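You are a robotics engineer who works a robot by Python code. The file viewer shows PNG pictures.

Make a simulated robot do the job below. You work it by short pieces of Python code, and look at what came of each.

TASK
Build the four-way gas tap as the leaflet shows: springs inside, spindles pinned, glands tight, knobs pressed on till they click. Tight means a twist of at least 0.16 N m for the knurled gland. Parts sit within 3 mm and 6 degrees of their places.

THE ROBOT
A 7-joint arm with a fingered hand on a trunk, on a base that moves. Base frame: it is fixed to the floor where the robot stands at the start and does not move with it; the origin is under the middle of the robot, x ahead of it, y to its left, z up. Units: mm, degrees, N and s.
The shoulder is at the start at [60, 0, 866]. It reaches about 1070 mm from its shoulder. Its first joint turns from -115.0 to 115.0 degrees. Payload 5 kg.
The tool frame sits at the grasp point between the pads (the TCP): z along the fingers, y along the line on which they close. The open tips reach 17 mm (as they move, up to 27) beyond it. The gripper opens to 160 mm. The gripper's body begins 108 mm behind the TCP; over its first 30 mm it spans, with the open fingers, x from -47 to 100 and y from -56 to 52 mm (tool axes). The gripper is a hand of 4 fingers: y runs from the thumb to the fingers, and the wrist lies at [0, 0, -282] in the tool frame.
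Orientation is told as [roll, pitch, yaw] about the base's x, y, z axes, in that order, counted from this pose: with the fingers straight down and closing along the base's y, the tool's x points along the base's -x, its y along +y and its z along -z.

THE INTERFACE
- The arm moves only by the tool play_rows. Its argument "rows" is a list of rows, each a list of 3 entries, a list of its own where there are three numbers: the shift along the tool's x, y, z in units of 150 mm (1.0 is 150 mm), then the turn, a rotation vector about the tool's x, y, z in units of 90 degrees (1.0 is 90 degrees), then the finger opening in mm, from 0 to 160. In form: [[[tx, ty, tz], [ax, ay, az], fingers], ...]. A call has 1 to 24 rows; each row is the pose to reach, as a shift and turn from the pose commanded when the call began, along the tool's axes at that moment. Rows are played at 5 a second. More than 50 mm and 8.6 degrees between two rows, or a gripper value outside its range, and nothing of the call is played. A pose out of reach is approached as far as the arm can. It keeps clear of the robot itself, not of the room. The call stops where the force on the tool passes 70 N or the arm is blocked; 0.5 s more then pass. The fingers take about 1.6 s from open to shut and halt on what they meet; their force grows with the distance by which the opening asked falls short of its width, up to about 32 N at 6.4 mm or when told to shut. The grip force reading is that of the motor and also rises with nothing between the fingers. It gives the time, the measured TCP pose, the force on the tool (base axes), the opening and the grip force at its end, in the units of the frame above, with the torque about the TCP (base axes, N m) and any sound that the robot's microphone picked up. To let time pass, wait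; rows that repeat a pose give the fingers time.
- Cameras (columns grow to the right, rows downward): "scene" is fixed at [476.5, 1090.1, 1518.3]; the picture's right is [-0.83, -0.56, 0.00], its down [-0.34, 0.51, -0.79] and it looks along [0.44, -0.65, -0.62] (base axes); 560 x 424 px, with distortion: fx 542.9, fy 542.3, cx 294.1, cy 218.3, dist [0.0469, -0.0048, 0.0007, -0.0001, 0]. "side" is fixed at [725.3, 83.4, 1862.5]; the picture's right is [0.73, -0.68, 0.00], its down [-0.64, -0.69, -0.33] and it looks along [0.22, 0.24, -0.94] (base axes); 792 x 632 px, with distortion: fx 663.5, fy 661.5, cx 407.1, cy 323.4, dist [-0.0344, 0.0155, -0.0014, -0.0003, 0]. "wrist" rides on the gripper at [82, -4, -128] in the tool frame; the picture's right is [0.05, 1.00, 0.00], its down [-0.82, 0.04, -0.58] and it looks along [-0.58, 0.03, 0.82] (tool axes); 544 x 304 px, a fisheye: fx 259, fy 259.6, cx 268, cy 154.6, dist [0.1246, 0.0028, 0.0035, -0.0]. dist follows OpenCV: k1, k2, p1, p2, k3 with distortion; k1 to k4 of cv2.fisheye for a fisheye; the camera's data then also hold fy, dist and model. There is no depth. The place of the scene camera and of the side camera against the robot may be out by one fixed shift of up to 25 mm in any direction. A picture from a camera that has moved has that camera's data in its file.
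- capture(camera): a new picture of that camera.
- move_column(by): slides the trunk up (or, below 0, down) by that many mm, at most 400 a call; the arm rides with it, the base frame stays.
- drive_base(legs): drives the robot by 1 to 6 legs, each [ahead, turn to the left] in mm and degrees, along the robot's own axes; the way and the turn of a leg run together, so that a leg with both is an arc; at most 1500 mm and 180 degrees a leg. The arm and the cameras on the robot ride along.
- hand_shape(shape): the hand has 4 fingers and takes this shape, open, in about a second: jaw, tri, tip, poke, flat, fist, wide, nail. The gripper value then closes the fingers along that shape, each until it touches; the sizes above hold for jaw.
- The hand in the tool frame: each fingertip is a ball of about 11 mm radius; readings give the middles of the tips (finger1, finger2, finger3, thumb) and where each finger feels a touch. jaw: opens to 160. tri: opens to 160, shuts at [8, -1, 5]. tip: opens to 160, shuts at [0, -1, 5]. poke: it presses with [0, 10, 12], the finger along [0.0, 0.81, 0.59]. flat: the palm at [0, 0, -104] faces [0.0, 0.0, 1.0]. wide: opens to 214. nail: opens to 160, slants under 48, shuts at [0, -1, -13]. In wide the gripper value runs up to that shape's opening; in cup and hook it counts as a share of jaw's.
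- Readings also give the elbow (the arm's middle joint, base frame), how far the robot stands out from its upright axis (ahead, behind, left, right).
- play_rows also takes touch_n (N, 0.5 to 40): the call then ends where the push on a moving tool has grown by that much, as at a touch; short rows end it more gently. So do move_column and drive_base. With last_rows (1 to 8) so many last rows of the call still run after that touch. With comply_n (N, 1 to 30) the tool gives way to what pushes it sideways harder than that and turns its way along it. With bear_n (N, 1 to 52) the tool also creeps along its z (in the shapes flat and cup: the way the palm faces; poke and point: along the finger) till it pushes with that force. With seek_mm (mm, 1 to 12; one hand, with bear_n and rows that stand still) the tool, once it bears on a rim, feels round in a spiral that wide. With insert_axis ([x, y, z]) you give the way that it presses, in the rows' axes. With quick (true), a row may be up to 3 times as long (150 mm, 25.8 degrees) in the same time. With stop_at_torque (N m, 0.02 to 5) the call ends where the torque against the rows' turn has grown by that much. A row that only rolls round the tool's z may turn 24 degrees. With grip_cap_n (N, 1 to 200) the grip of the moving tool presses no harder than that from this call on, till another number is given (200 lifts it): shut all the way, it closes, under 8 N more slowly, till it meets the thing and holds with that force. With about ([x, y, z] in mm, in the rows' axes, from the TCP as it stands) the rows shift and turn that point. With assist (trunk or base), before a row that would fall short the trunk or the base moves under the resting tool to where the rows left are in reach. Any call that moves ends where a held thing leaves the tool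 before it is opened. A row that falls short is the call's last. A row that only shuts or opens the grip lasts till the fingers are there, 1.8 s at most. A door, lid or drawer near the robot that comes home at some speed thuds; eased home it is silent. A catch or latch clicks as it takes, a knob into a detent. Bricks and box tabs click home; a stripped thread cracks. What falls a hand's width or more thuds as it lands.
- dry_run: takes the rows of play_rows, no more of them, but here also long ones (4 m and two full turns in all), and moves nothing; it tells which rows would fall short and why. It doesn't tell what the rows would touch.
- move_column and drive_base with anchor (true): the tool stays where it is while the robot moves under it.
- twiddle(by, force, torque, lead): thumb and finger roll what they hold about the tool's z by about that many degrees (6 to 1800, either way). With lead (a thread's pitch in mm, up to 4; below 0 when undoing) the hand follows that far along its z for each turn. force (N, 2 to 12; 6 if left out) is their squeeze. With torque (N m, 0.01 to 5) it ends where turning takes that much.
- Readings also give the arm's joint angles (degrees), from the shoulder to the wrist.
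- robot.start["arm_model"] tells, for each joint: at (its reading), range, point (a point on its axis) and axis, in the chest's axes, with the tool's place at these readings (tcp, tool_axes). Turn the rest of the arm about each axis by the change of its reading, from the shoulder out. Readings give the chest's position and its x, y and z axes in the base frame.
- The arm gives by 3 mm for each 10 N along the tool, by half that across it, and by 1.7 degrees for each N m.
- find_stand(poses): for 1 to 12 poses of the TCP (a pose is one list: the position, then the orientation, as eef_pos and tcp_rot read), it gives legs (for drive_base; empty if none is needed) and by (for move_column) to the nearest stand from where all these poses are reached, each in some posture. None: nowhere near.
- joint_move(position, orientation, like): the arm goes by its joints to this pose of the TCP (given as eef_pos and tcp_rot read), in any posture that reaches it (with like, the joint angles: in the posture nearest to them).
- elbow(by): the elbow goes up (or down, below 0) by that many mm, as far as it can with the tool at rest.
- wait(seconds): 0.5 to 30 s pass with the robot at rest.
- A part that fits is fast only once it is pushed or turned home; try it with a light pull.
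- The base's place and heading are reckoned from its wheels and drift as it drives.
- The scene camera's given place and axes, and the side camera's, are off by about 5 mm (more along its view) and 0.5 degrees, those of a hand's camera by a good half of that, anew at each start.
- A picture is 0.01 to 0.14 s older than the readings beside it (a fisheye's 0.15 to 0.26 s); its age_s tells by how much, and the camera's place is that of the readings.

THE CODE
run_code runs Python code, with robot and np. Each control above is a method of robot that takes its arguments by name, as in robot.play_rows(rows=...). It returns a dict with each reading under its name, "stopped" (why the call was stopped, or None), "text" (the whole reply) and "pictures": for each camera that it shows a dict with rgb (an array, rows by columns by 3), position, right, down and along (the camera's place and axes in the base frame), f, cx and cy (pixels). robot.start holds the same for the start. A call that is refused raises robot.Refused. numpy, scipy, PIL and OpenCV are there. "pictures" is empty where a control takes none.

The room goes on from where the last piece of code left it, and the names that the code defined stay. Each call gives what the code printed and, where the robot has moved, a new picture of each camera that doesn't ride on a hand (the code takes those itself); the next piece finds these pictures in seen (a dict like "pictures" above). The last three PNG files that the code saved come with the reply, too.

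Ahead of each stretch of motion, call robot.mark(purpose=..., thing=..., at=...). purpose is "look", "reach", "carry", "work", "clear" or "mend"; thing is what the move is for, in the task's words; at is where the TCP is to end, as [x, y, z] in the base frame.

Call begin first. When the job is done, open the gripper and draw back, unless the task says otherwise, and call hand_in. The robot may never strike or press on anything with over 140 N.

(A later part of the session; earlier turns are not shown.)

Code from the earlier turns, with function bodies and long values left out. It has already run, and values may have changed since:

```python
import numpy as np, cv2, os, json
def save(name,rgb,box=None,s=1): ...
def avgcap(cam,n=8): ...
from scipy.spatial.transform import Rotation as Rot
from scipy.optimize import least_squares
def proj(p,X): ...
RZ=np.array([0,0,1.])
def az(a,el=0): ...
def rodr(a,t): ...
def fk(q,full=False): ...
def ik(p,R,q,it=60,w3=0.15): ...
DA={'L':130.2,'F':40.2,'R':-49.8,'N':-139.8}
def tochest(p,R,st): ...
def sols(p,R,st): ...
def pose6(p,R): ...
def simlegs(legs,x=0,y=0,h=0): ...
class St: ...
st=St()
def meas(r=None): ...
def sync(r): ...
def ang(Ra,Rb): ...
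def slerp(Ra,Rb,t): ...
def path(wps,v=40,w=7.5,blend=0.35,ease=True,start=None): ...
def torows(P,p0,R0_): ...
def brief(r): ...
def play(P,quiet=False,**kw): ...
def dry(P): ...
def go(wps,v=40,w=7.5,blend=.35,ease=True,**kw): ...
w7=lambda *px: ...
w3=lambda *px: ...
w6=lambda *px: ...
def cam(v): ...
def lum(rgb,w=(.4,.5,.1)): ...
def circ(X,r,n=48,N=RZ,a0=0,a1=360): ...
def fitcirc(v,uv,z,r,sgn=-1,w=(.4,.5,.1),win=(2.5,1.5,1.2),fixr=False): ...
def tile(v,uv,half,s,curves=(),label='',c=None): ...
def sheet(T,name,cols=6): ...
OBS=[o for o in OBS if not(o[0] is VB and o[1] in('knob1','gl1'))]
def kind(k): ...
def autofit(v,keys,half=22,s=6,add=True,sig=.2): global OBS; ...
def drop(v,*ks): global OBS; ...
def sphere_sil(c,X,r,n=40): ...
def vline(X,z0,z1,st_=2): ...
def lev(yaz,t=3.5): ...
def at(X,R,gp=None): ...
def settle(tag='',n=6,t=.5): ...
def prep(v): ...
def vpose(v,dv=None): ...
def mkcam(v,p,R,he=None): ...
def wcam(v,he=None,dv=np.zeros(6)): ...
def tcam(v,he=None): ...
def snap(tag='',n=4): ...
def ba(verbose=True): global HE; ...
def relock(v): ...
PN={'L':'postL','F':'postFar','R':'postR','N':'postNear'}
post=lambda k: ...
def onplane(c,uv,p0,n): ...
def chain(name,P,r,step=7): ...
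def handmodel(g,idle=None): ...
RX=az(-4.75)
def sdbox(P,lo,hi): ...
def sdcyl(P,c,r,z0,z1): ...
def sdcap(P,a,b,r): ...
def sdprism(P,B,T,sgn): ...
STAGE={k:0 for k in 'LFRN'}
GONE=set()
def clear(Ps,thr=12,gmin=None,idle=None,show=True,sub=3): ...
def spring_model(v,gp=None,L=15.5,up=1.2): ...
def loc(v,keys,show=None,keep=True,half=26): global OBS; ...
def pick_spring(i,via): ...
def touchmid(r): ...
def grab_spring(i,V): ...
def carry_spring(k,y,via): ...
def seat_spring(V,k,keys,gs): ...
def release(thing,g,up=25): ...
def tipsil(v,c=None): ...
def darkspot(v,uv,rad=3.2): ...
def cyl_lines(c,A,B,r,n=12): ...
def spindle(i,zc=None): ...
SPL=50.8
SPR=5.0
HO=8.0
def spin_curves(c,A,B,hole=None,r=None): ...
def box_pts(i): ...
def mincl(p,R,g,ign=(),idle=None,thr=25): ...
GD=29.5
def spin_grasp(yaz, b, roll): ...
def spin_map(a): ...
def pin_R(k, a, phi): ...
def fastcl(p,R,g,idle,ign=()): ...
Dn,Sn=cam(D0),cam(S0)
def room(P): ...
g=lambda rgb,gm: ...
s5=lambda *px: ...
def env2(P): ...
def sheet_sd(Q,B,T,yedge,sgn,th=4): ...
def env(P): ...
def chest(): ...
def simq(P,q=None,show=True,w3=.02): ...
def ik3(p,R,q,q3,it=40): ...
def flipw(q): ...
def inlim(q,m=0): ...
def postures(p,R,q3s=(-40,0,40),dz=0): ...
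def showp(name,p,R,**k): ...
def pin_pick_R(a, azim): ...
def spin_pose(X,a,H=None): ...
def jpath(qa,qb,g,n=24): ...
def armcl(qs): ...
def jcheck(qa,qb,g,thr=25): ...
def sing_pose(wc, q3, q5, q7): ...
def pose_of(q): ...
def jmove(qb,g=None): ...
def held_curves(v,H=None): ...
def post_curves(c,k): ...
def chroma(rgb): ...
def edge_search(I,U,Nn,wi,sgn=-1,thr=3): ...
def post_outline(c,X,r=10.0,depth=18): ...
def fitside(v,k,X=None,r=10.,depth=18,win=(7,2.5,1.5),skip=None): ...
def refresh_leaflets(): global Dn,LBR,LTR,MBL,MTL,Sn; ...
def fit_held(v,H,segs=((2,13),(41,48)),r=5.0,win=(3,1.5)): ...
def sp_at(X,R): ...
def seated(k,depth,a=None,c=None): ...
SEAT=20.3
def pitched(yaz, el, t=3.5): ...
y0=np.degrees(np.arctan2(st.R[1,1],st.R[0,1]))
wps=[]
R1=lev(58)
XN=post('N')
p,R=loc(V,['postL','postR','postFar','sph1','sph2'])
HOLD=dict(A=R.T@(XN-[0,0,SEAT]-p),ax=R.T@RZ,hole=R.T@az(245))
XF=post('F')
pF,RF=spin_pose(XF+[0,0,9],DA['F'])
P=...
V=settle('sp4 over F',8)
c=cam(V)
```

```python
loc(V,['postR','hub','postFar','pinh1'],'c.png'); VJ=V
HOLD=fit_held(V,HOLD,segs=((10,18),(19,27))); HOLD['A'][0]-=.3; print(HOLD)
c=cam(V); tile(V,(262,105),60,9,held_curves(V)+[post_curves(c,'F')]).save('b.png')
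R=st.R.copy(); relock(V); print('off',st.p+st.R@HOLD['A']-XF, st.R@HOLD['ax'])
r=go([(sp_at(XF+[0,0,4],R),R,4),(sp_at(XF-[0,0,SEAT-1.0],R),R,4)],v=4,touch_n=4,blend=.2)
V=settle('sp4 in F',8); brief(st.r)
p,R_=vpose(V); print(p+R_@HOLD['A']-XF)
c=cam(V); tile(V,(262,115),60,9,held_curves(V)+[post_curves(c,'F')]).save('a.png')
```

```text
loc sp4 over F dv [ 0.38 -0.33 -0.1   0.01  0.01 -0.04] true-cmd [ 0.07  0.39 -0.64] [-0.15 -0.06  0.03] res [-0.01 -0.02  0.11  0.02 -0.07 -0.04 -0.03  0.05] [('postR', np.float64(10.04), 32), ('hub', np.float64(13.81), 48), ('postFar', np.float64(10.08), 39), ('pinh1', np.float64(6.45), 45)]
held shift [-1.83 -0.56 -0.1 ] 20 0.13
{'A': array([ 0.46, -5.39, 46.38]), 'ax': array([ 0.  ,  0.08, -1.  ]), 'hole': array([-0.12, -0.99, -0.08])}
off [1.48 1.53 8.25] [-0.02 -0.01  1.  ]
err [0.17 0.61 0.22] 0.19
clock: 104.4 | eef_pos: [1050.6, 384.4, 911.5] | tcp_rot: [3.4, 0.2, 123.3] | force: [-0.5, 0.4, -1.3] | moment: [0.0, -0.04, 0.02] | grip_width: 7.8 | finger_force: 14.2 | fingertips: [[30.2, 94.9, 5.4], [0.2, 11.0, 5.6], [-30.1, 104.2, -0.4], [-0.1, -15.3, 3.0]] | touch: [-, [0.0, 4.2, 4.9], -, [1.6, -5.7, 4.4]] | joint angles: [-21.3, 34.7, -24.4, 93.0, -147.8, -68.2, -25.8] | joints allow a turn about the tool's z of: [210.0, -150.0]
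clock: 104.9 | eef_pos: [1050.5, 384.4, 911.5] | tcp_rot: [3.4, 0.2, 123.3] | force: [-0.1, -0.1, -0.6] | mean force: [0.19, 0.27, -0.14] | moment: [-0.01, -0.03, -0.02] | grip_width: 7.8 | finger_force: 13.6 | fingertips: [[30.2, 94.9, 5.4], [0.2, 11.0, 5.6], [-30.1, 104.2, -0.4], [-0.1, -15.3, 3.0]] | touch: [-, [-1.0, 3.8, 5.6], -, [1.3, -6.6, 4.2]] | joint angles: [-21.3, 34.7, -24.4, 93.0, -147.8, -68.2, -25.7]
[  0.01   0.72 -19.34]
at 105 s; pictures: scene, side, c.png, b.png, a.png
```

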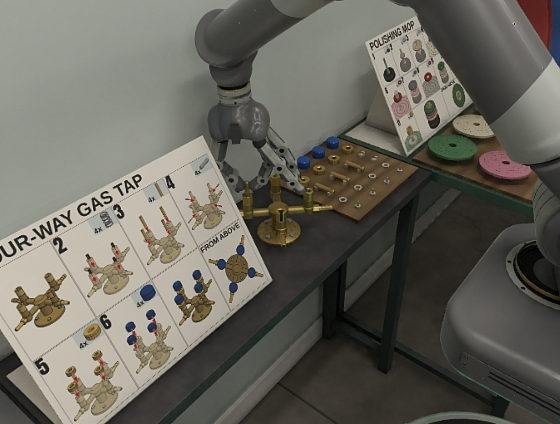

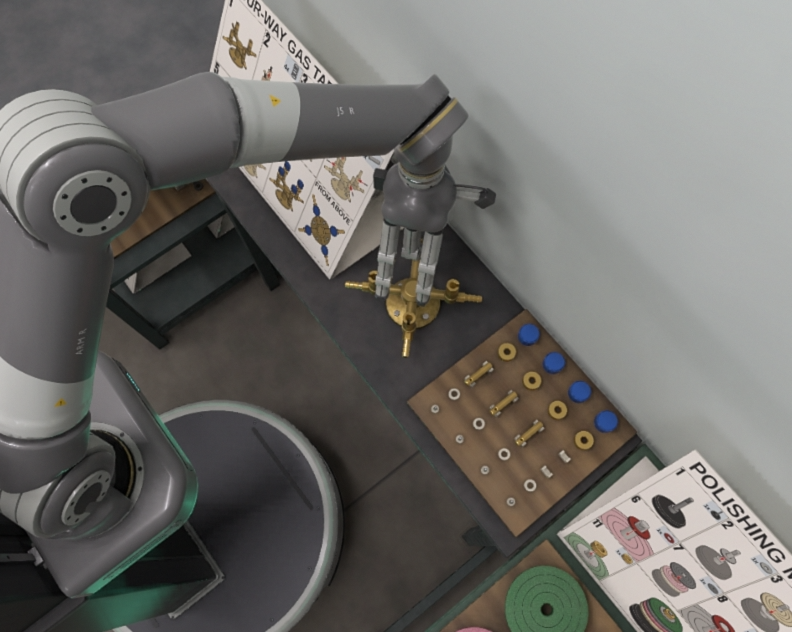

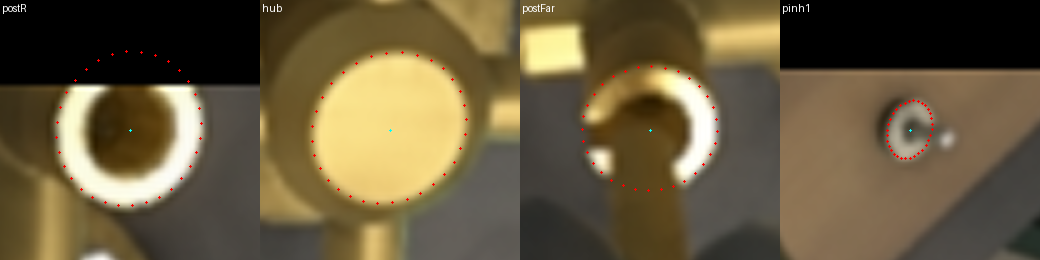

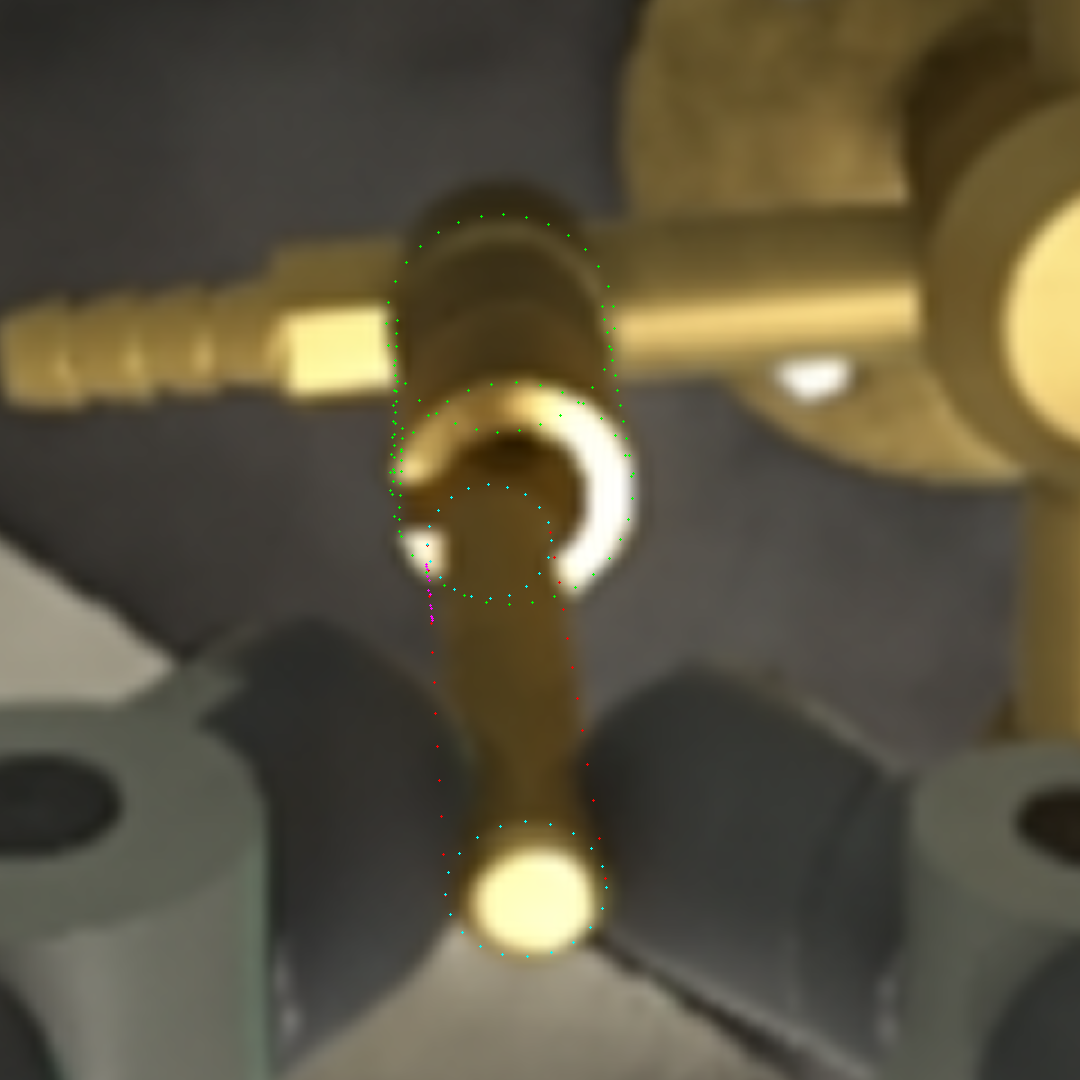

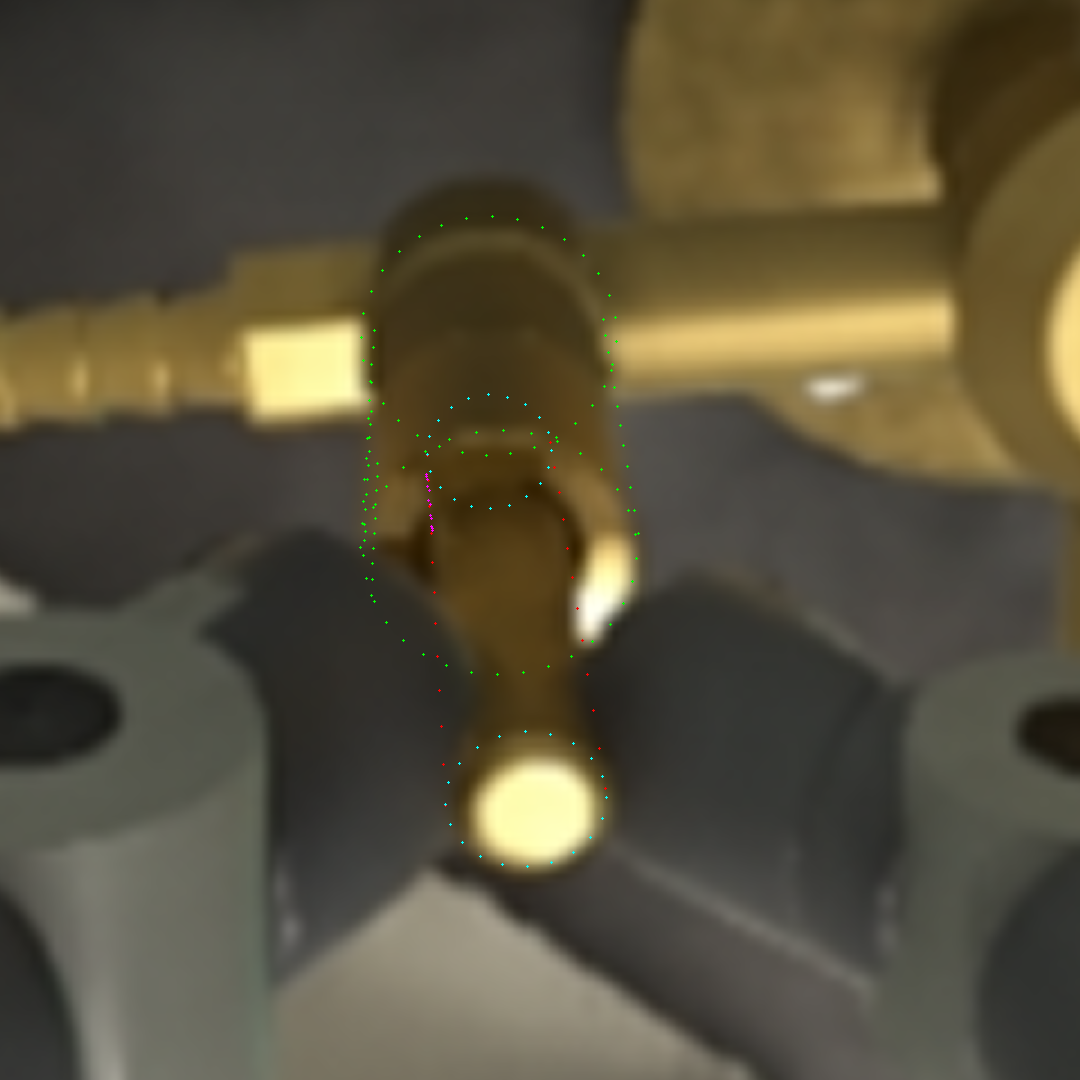

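```python
release('spindle',20,35); STAGE['F']=1
def pick_pose(i,Rg):
    A,B=spindle(i); return at(A+RX*GD+[0,0,2.4],Rg)
Rp=spin_grasp(85.25,7,5); p3=pick_pose(3,Rp); GONE.add('spindle3')
P1=path([(st.p+[0,0,34],None,20),(at([990,270,960],lev(165)),lev(165),19),(p3+[-10,25,90],slerp(lev(130),Rp,.85),18),(p3+[0,0,20],Rp,17)],v=45,w=8)
clear(P1,idle=[125]); print(len(P1),dry(P1)); Q1=simq(P1)
H0=dict(A=Rp.T@(spindle(3)[0]-p3),ax=Rp.T@RX,hole=Rp.T@RZ); print(H0)
for a in(240,245,250,255,260):
    pq,Rq=spin_pose(post('R')-[0,0,16],a,H0); print(a,mincl(pq,Rq,8,ign=[('tip','postR')]),[(np.round(q).astype(int).tolist(),armcl([q])) for q in postures(pq,Rq,(20,40)) if q[5]<0])
```

```text
clear: tipT-postF 2.8@0, tipF-postF 6.9@0
20 every row is in reach
fingertips at the last pose, as now bent (base frame): [[970.0, 175.0, 855.0], [990.0, 75.0, 827.0], [1029.0, 171.0, 848.0], [987.0, 32.0, 825.0]]
0 [-44, 46, -61, 92, -117, -82, -40, 0]
3 [-46, 51, -74, 95, -105, -91, -28, 0]
6 [-42, 51, -77, 98, -104, -92, -12, 0]
9 [-34, 53, -76, 96, -102, -94, 4, 0]
12 [-24, 56, -73, 92, -99, -96, 23, 0]
15 [-14, 59, -69, 86, -98, -97, 43, 0]
18 [-5, 66, -64, 79, -96, -95, 55, 0]
19 [-4, 67, -63, 77, -95, -94, 56, 0]
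{'A': array([28.99, -1.11, 11.27]), 'ax': array([-0.99, -0.  , -0.12]), 'hole': array([ 0.12,  0.09, -0.99])}
240 [('idle-postN', -19.5), ('cam-spindle1', 8.4), ('idle-nozN', 11.0)] [([50, 60, 20, 93, -91, -95, -29], {}), ([64, 67, 40, 93, -113, -80, -25], {})]
245 [('idle-postN', -19.8), ('idle-nozN', 10.7), ('cam-spindle1', 10.8)] [([49, 62, 20, 88, -93, -99, -23], {}), ([62, 69, 40, 88, -115, -86, -20], {})]
250 [('idle-postN', -18.8), ('idle-nozN', 10.5), ('cam-spindle1', 12.5)] [([47, 64, 20, 82, -94, -105, -18], {}), ([60, 71, 40, 82, -116, -93, -14], {})]
255 [('idle-postN', -16.7), ('idle-nozN', 10.4), ('cam-spindle1', 14.2)] [([45, 67, 20, 76, -94, -111, -13], {}), ([57, 73, 40, 76, -116, -100, -9], {})]
260 [('idle-postN', -15.0), ('idle-nozN', 10.1), ('cam-gland1', 13.2)] [([43, 69, 20, 70, -93, -118, -7], {}), ([54, 75, 40, 70, -115, -107, -4], {})]
at 106 s; pictures: scene, side
```

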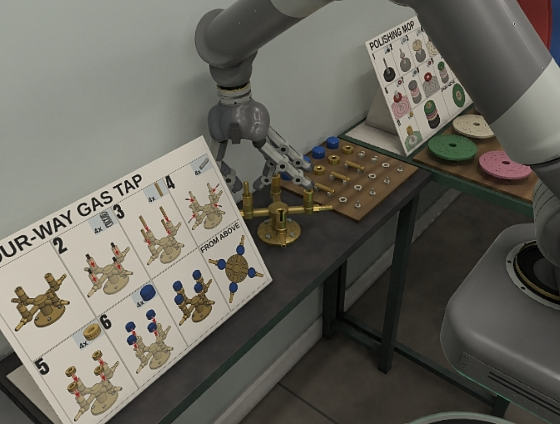

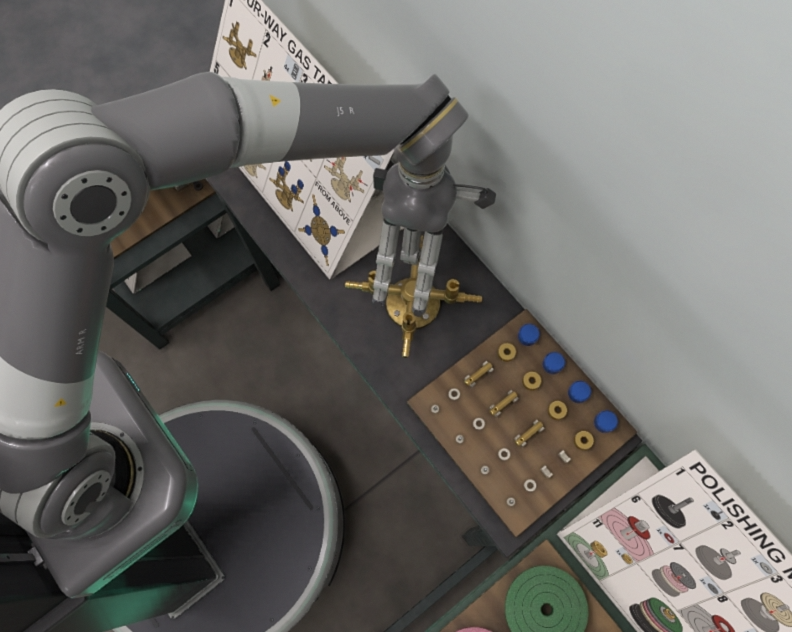

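```python
robot.mark(purpose='reach',thing='spindle',at=[float(x) for x in p3])
r=play(P1); V=settle('sp3 near',8)
loc(V,['sph3','gl3','sph4','sph2'],'c.png')
A,B=spindle(3); c=cam(V)
tile(V,(262,105),60,9,spin_curves(c,A,B,RZ)+[np.concatenate(tipsil(V))]).save('a.png')
S=avgcap('scene',8); tile(S,proj(Sn,post('F'))[0],25,14,seated('F',SEAT,None,Sn)+[post_curves(Sn,'F')],c=Sn).save('b.png')
```

```text
err [ 1.03  0.75 -0.89] 0.16
clock: 110.9 | eef_pos: [989.1, 54.9, 830.0] | tcp_rot: [5.2, 7.0, -4.1] | force: [0.1, 0.5, -0.3] | moment: [0.02, -0.04, 0.01] | grip_width: 17.7 | finger_force: 0.1 | fingertips: [[30.5, 125.7, -14.9], [0.3, 18.9, 6.5], [-30.3, 125.1, -15.3], [-0.1, -21.5, 4.1]] | joint angles: [4.9, 57.2, -43.4, 77.2, -118.0, -82.8, 60.5] | joints allow a turn about the tool's z of: [110.0, -250.0]
loc sp3 near dv [-0.89  0.06 -0.15 -0.01  0.01 -0.02] true-cmd [ 0.54  0.94 -0.37] [ 0.06 -0.09  0.04] res [-0.   -0.03  0.06 -0.01 -0.02 -0.05 -0.03  0.07] [('sph3', np.float64(9.11), 48), ('gl3', np.float64(14.54), 48), ('sph4', np.float64(9.09), 48), ('sph2', np.float64(9.08), 48)]
at 111 s; pictures: scene, side, c.png, a.png, b.png
```

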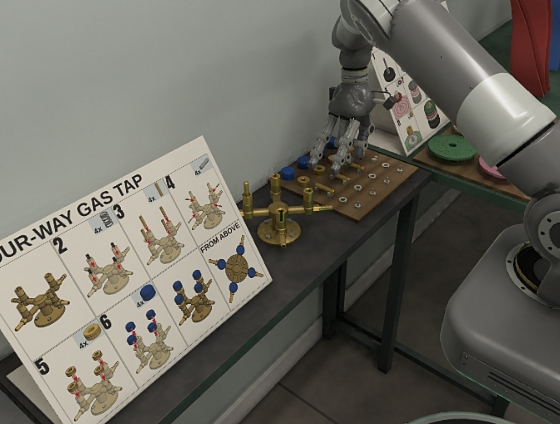

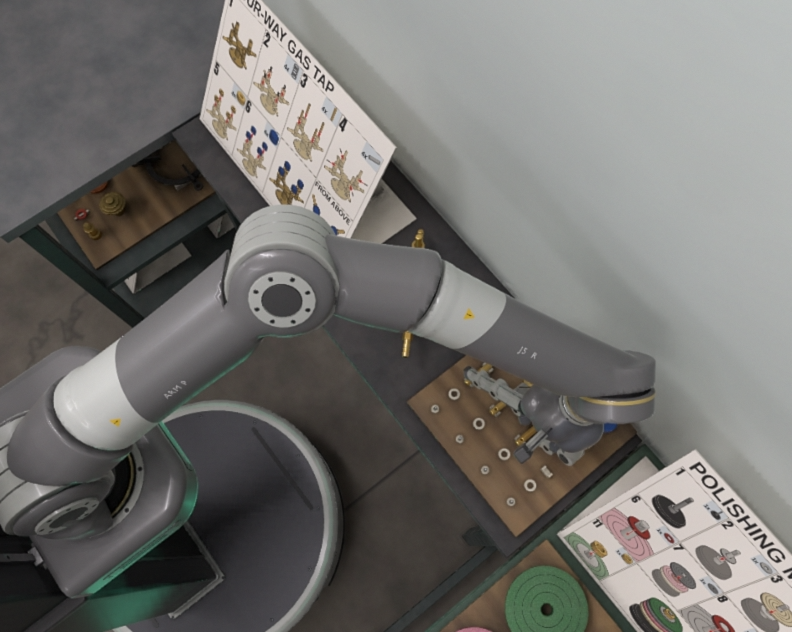

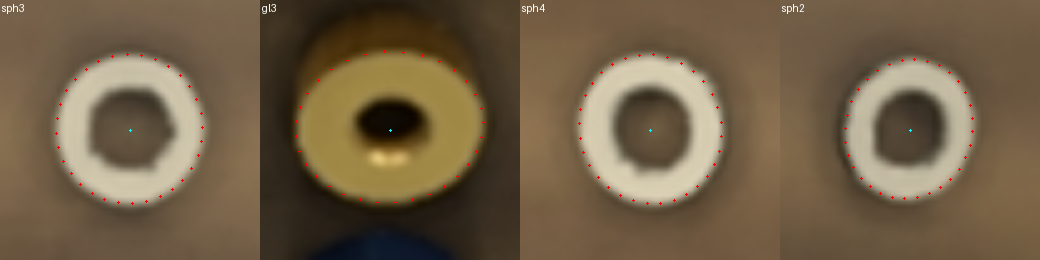

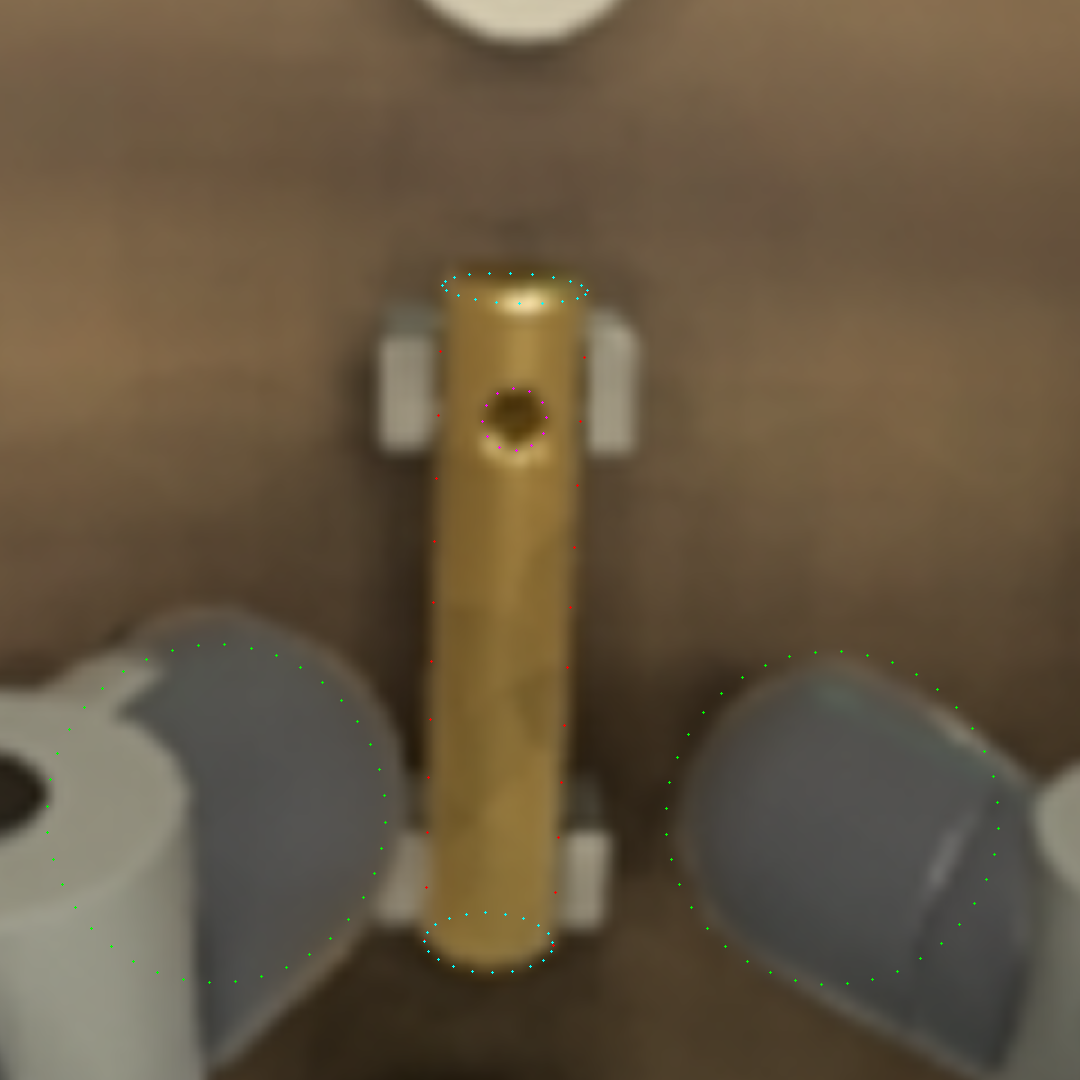

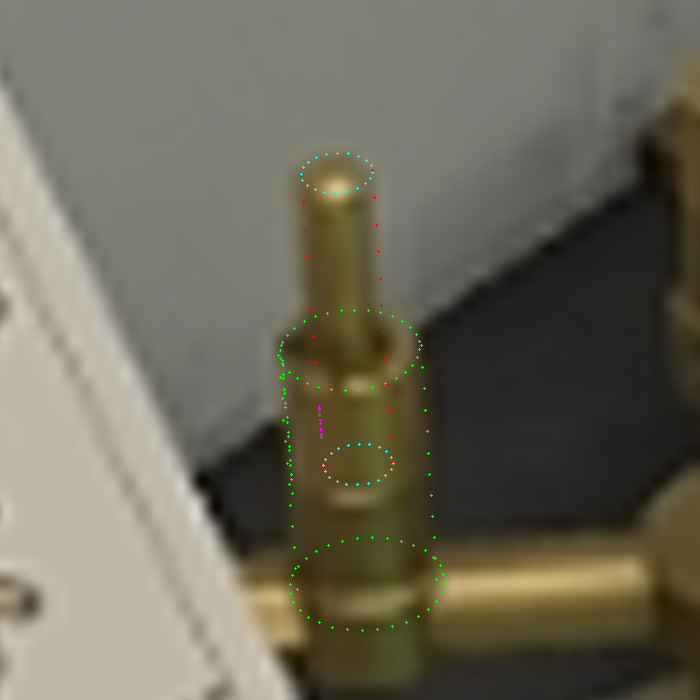

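```python
relock(V)
r=go([(p3,Rp,17)],v=8)
r=play([(st.p,st.R,6.5)],grip_cap_n=200)
V=settle('sp3 grip',8); brief(st.r); p,R=loc(V,['sph3','sph4','sph2','gl3'])
HOLD=dict(A=R.T@(A-p),ax=R.T@RX,hole=R.T@RZ); print(HOLD)
c=cam(V); tile(V,(262,115),60,9,spin_curves(c,A,B,RZ)+[np.concatenate(tipsil(V))]).save('a.png')
```

```text
err [-0.17 -1.05  1.61] 0.1
clock: 112.4 | eef_pos: [987.9, 53.1, 812.5] | tcp_rot: [5.1, 6.9, -4.1] | force: [0.8, -1.0, 2.5] | moment: [-0.05, 0.01, 0.01] | grip_width: 17.7 | finger_force: 0.1 | fingertips: [[30.5, 125.7, -14.9], [0.3, 18.9, 6.5], [-30.3, 125.1, -15.3], [-0.1, -21.5, 4.1]] | touch: [-, -, -, [-8.0, -23.5, 18.3]] | joint angles: [5.2, 58.9, -43.1, 77.2, -117.6, -81.0, 59.3] | joints allow a turn about the tool's z of: [110.0, -250.0]
err [ 1.13 -1.05 -0.49] 0.1
clock: 113.5 | eef_pos: [989.2, 53.1, 810.4] | tcp_rot: [5.1, 6.9, -4.1] | force: [-0.1, 0.4, -0.3] | mean force: [-0.07, -0.57, 0.99] | moment: [-0.02, 0.03, 0.0] | grip_width: 9.5 | finger_force: 17.1 | fingertips: [[29.5, 111.5, -4.8], [0.2, 11.8, 4.5], [-30.6, 114.6, -6.0], [0.4, -14.2, 2.8]] | touch: [-, [0.0, 5.0, 7.3], -, [0.1, -4.6, 5.0]] | joint angles: [5.2, 59.0, -43.0, 77.2, -117.5, -80.9, 59.2] | joints allow a turn about the tool's z of: [110.0, -250.0]
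clock: 114.0 | eef_pos: [989.3, 53.0, 810.7] | tcp_rot: [5.1, 6.9, -4.1] | force: [0.2, 0.5, 0.7] | mean force: [0.08, 0.01, 0.24] | moment: [0.0, 0.0, -0.02] | grip_width: 8.4 | finger_force: 11.5 | fingertips: [[30.3, 104.7, -0.4], [0.2, 11.8, 4.5], [-30.5, 103.1, 1.3], [0.4, -14.2, 2.8]] | touch: [-, [0.1, 4.8, 6.8], -, [-0.3, -5.6, 6.6]] | joint angles: [5.2, 58.9, -43.0, 77.2, -117.5, -80.9, 59.2]
loc sp3 grip dv [-1.04  0.95 -0.34 -0.01  0.    0.03] true-cmd [ 0.32 -0.51 -0.05] [ 0.09 -0.11  0.05] res [-0.05 -0.01 -0.02 -0.05 -0.02  0.06  0.15 -0.02] [('sph3', np.float64(9.08), 48), ('sph4', np.float64(9.07), 48), ('sph2', np.float64(9.1), 48), ('gl3', np.float64(14.48), 48)]
{'A': array([29.37, -0.61, 11.26]), 'ax': array([-0.99, -0.  , -0.12]), 'hole': array([ 0.12,  0.09, -0.99])}
at 114 s; pictures: scene, side, a.png
```

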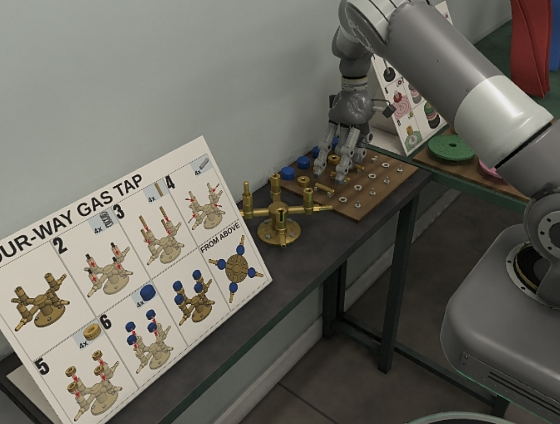

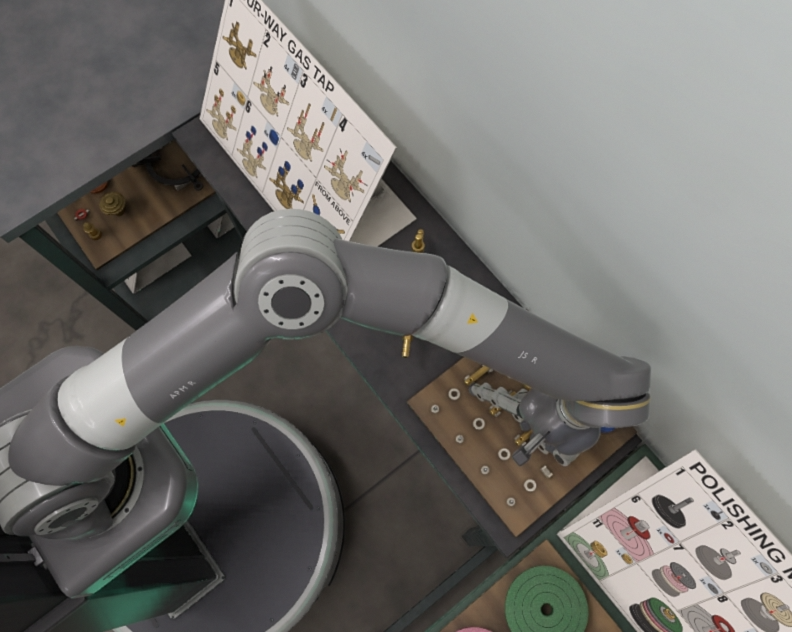

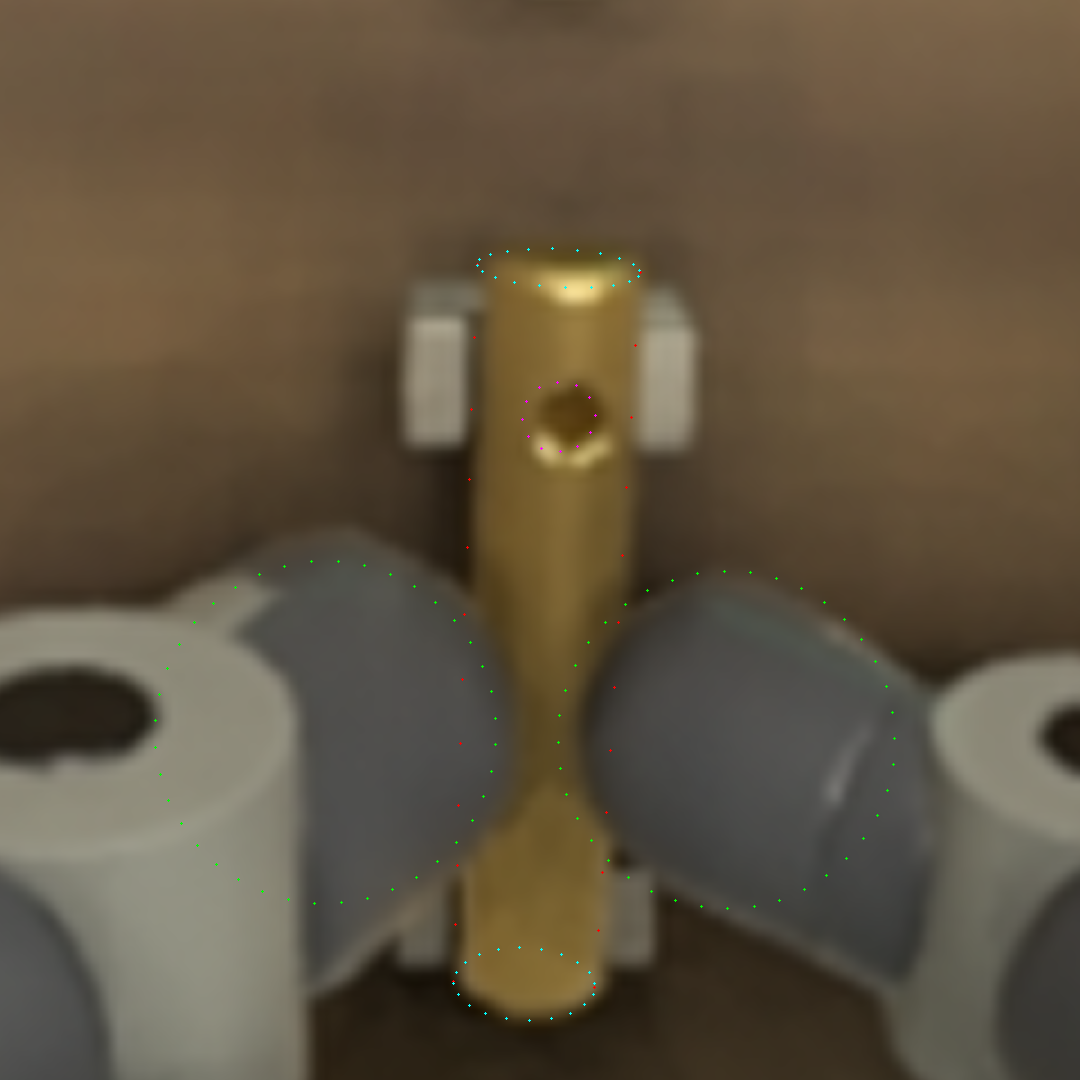

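```python
def fit_hole(v,H):
    tc=tcam(v); X=H['A']+H['ax']*HO+H['hole']*(SPR-.6); uv=darkspot(v,proj(tc,X)[0],4.0); s=np.cross(H['ax'],H['hole'])
    f=lambda x: proj(tc,H['A']+H['ax']*(HO+x[1])+(H['hole']*np.cos(x[0])+s*np.sin(x[0]))*(SPR-.6))[0]-uv
    x=least_squares(f,[0,0]).x; print('hole turn',round(np.degrees(x[0]),1),'along',round(x[1],2)); H=dict(H); H['hole']=H['hole']*np.cos(x[0])+s*np.sin(x[0]); return H
HOLD=fit_held(V,HOLD,segs=((2,5),(13,19))); HOLD=fit_hole(V,HOLD); print(HOLD)
XN=post('N'); pH,RH=spin_pose(XN+[0,0,10],220.2)
robot.mark(purpose='carry',thing='spindle',at=[float(x) for x in spin_pose(XN-[0,0,16],220.2)[0]])
P=path([(st.p+[0,0,45],None,4),([950,130,925],slerp(st.R,RH,.4),4),(pH+[-5,-30,35],slerp(st.R,RH,.92),4),(pH,RH,4)],v=40,w=8)
clear(P[1:],gmin=8,thr=20); print(len(P),dry(P)); Q=simq(P); print(armcl(Q))
```

```text
held shift [0.28 0.52 0.08] 31 0.08
hole turn -9.8 along -0.15
{'A': array([29.37, -0.33, 11.26]), 'ax': array([-0.99,  0.  , -0.12]), 'hole': array([ 0.12,  0.26, -0.96])}
clear: tipT-cradle3 13.7@0, tipF-cradle3 15.9@0
16 every row is in reach
fingertips at the last pose, as now bent (base frame): [[865.0, 355.0, 895.0], [946.0, 309.0, 924.0], [872.0, 361.0, 955.0], [967.0, 292.0, 924.0]]
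0 [0, 62, -54, 77, -107, -88, 58, 0]
3 [-3, 50, -57, 93, -97, -86, 35, 0]
6 [3, 38, -50, 107, -88, -87, 11, 0]
9 [20, 32, -30, 115, -81, -90, -10, 0]
12 [39, 35, -8, 118, -75, -98, -27, 0]
15 [49, 46, 7, 117, -76, -99, -42, 0]
{}
at 114 s; pictures: scene, side
```

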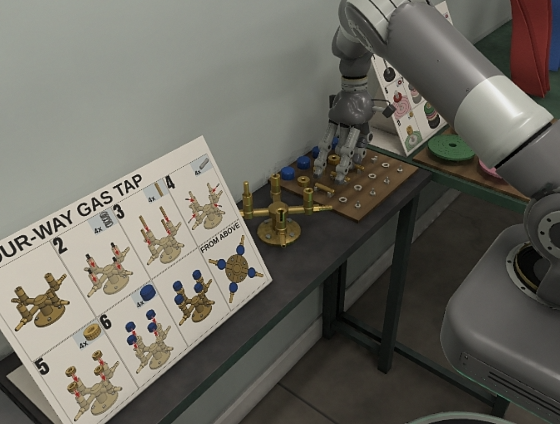

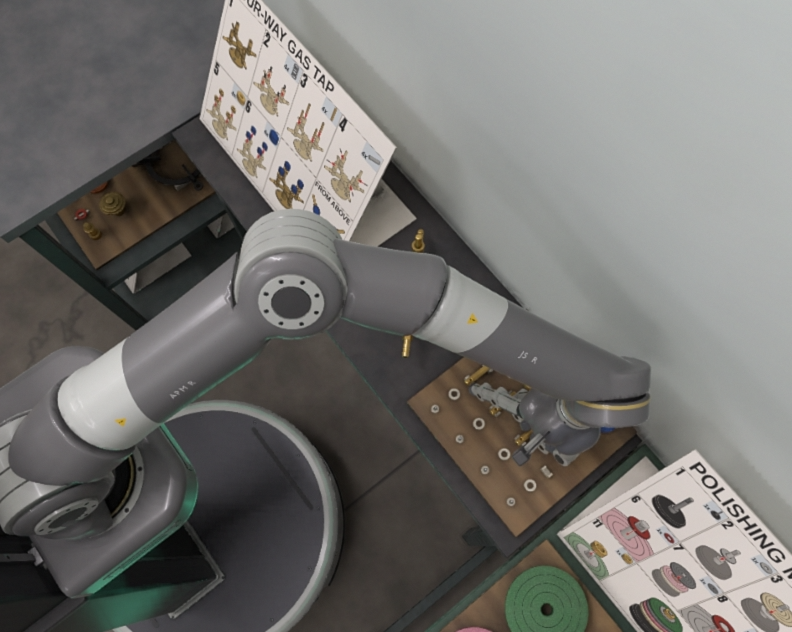

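```python
names=['az','ori','lev','pitched','at','post','path','play','go','dry','brief','release','settle','snap','avgcap','save','tile','sheet','cam','tcam','vpose','relock','loc','fitside','ba','post_curves','seated','held_curves','spin_curves','fit_held','fit_hole','spin_pose','sp_at','spindle','pick_pose','spin_grasp','clear','mincl','fastcl','env','armcl','fk','ik','simq','postures','showp','flipw','sing_pose','pose_of','jcheck','jmove','pin_R','pin_pick_R']
r=play(P,grip_cap_n=16)
VK=settle('hovN3')
save('w.png',VK['rgb'],s=2)
H1=fit_held(VK,HOLD); print(H1)
H2=fit_hole(VK,H1); print(H2)
tc=tcam(VK)
T=[tile(VK,proj(tc,H1['A']+H1['ax']*10)[0],45,6,spin_curves(tc,H1['A'],H1['A']+H1['ax']*SPL,H2['hole']),c=tc),tile(VK,proj(tc,H1['A']+H1['ax']*10)[0],45,6,[],c=tc)]
sheet(T,'t.png',2)
```

```text
err [ 0.5  -1.18  0.77] 0.27
clock: 117.7 | eef_pos: [953.9, 297.5, 925.3] | tcp_rot: [3.3, -83.3, 51.8] | force: [-0.4, -0.7, -0.1] | moment: [-0.06, 0.0, -0.01] | grip_width: 7.0 | finger_force: 14.3 | fingertips: [[30.3, 94.8, 4.2], [0.2, 11.8, 4.5], [-30.5, 95.3, 4.7], [0.4, -14.2, 2.8]] | touch: [-, [0.2, 4.9, 7.0], -, [0.1, -4.7, 6.3]] | joint angles: [35.4, 46.8, -8.1, 116.7, -63.4, -112.5, -37.3] | joints allow a turn about the tool's z of: [210.0, -170.0]
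held shift [-0.2  -0.09 -0.19] 32 0.11
{'A': array([29.37, -0.53, 11.26]), 'ax': array([-0.99,  0.01, -0.12]), 'hole': array([ 0.12,  0.26, -0.96])}
hole turn -1.7 along -0.47
{'A': array([29.37, -0.53, 11.26]), 'ax': array([-0.99,  0.01, -0.12]), 'hole': array([ 0.12,  0.28, -0.95])}
at 118 s; pictures: scene, side, w.png, t.png
```

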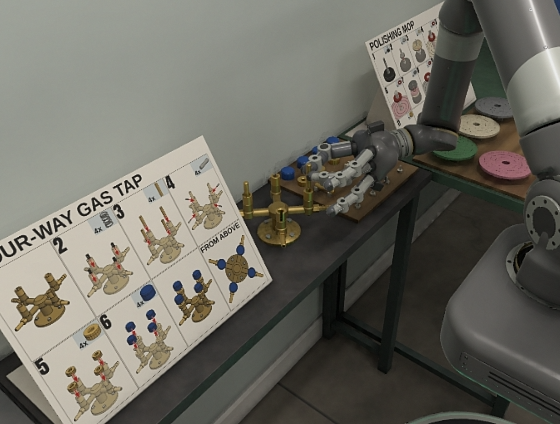

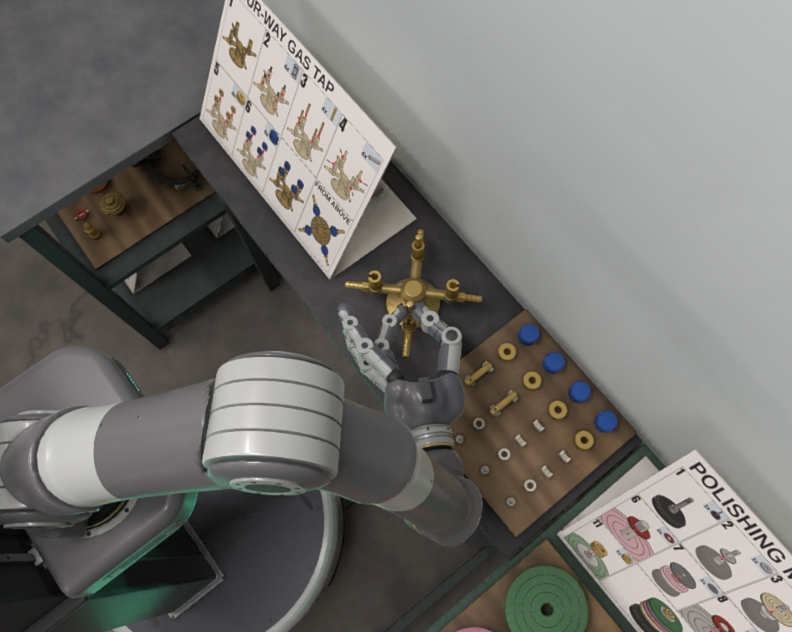

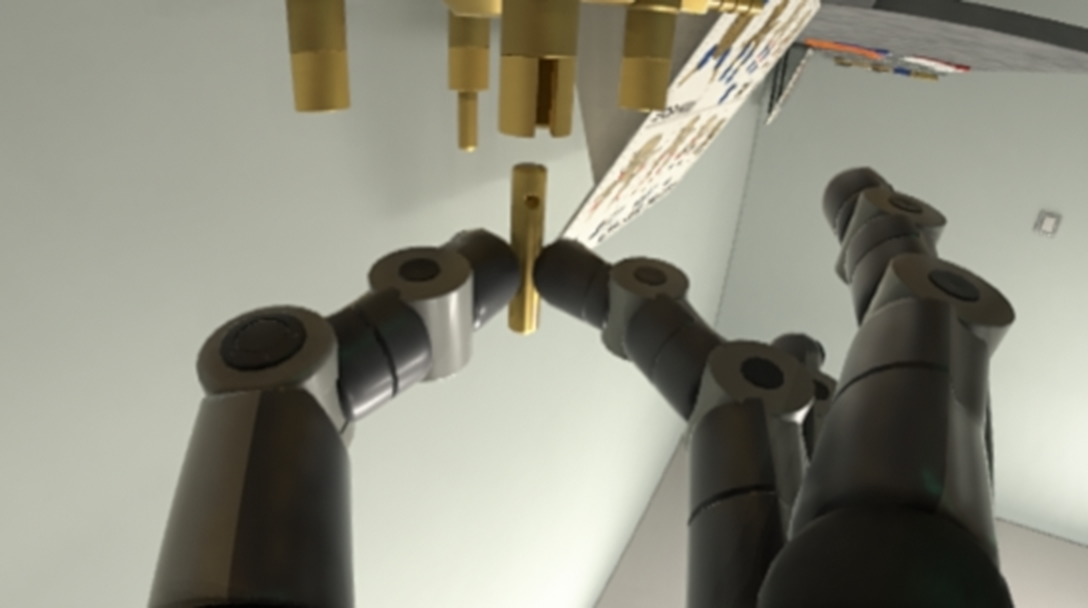

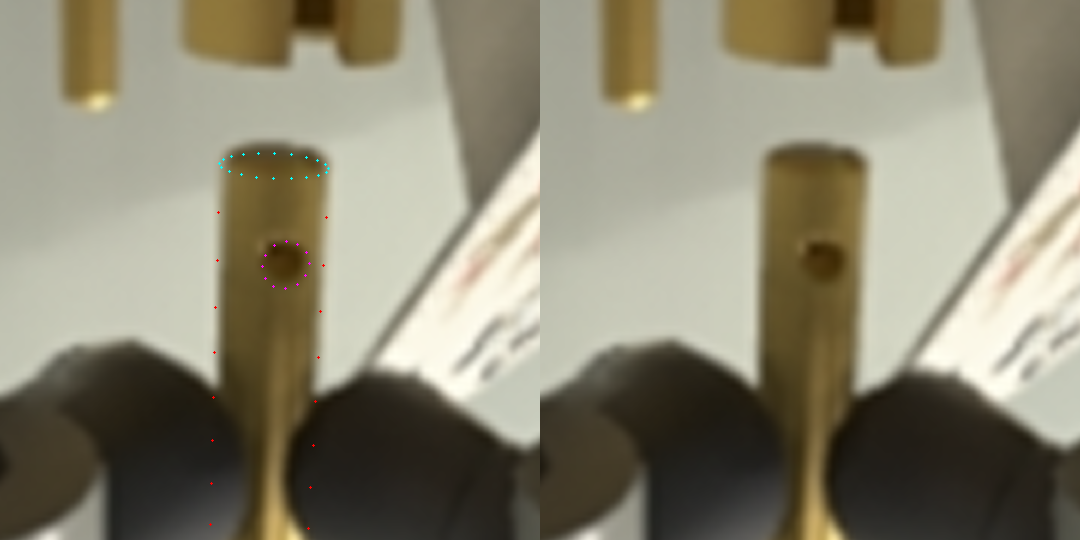

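```python
HOLD=H2
print(PN)
T=[]
for k in('postNear','postR','postL','postFar'):
    try:
        uv,t=fitside(VK,k); T.append(t); OBS.append((VK,k,uv,.3))
    except Exception as e: print(k,e)
sheet(T,'t.png',4)
ba(False)
p,R=vpose(VK); print('true-cmd',p-st.p,np.degrees(Rot.from_matrix(R@st.R.T).as_rotvec()))
print('A',p+R@HOLD['A']-post('N'),'ax',R@HOLD['ax'],'hole az',np.degrees(np.arctan2(*(R@HOLD['hole'])[1::-1]))%360)
print({k:post(k) for k in 'FRLN'})
print('cmd A',st.p+st.R@HOLD['A']-post('N'))
```

```text
{'L': 'postL', 'F': 'postFar', 'R': 'postR', 'N': 'postNear'}
postNear shift [-0.82  0.6  -0.34] 25 0.15
postR shift [-0.48  0.3  -0.28] 28 0.09
postL shift [-0.55  0.18  0.26] 20 0.28
postFar shift [-0.29  0.35 -0.25] 28 0.12
true-cmd [-0.2  -1.92  0.68] [0.24 0.14 0.13]
A [-0.08 -1.78 10.66] ax [ 0. -0.  1.] hole az 218.64978927655378
{'F': array([1052.8 ,  384.72,  884.03]), 'R': array([1045.31,  297.25,  884.  ]), 'L': array([965.32, 392.16, 884.06]), 'N': array([957.9 , 304.72, 884.06])}
cmd A [ 0.21 -0.    9.96]
at 118 s; pictures: t.png
```

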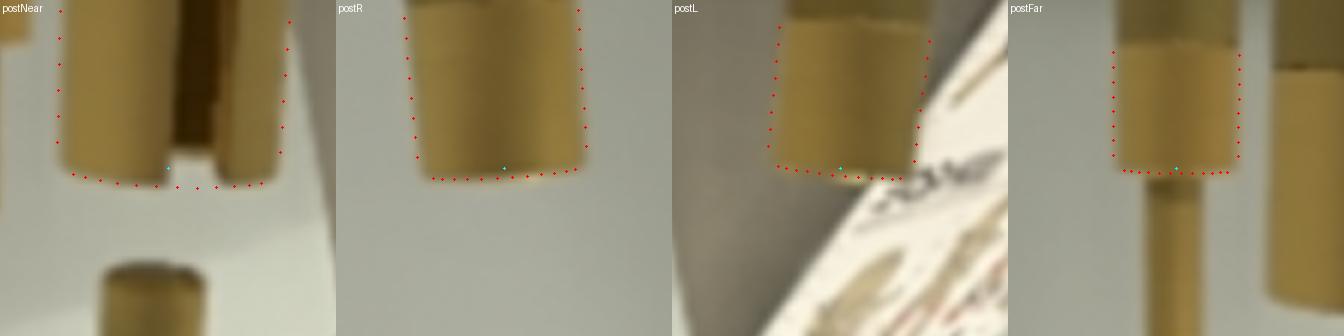

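```python
off=np.array([0.0,1.5,-.6])
Rn=rodr(RZ,np.radians(1.0))@st.R
X=post('N')+off
wps=[(sp_at(X+[0,0,3],Rn),Rn,4),(sp_at(X+[0,0,-16],Rn),Rn,4)]
robot.mark(purpose='carry',thing='spindle',at=[float(x) for x in wps[-1][0]])
P=path(wps,v=4,blend=.2)
clear(P,idle=True) if False else None
r=play(P,touch_n=4)
VL=settle('inN3')
tc=cam(VL)
T=[tile(VL,proj(tc,post('N')-[0,0,5])[0],45,6,[post_curves(tc,'N')]+held_curves(VL)),tile(VL,proj(tc,post('N')-[0,0,5])[0],45,6,[])]
sheet(T,'t.png',2); brief(st.r)
```

```text
err [-0.49 -0.3  -0.47] 0.35
clock: 120.3 | eef_pos: [952.8, 299.8, 897.5] | tcp_rot: [4.1, -83.3, 52.1] | force: [-0.5, -0.6, -0.6] | moment: [0.02, 0.0, 0.0] | grip_width: 6.9 | finger_force: 14.3 | fingertips: [[30.3, 94.8, 4.2], [0.2, 11.8, 4.5], [-30.5, 95.3, 4.7], [0.4, -14.2, 2.8]] | touch: [-, [0.3, 4.0, 6.9], -, [-0.4, -4.5, 5.9]] | joint angles: [35.1, 50.7, -8.1, 114.7, -63.7, -112.4, -39.4] | joints allow a turn about the tool's z of: [210.0, -170.0]
clock: 120.8 | eef_pos: [952.8, 299.6, 897.4] | tcp_rot: [4.0, -83.0, 52.2] | force: [0.7, -0.9, -1.1] | mean force: [0.19, -0.54, -0.05] | moment: [-0.02, 0.0, 0.03] | grip_width: 6.9 | finger_force: 14.9 | fingertips: [[30.3, 94.8, 4.2], [0.2, 11.8, 4.5], [-30.5, 95.3, 4.7], [0.4, -14.2, 2.8]] | touch: [-, [0.7, 4.6, 7.0], -, [-0.5, -4.8, 6.0]] | joint angles: [35.2, 50.7, -8.1, 114.7, -63.8, -112.4, -39.3]
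at 121 s; pictures: scene, side, t.png
```

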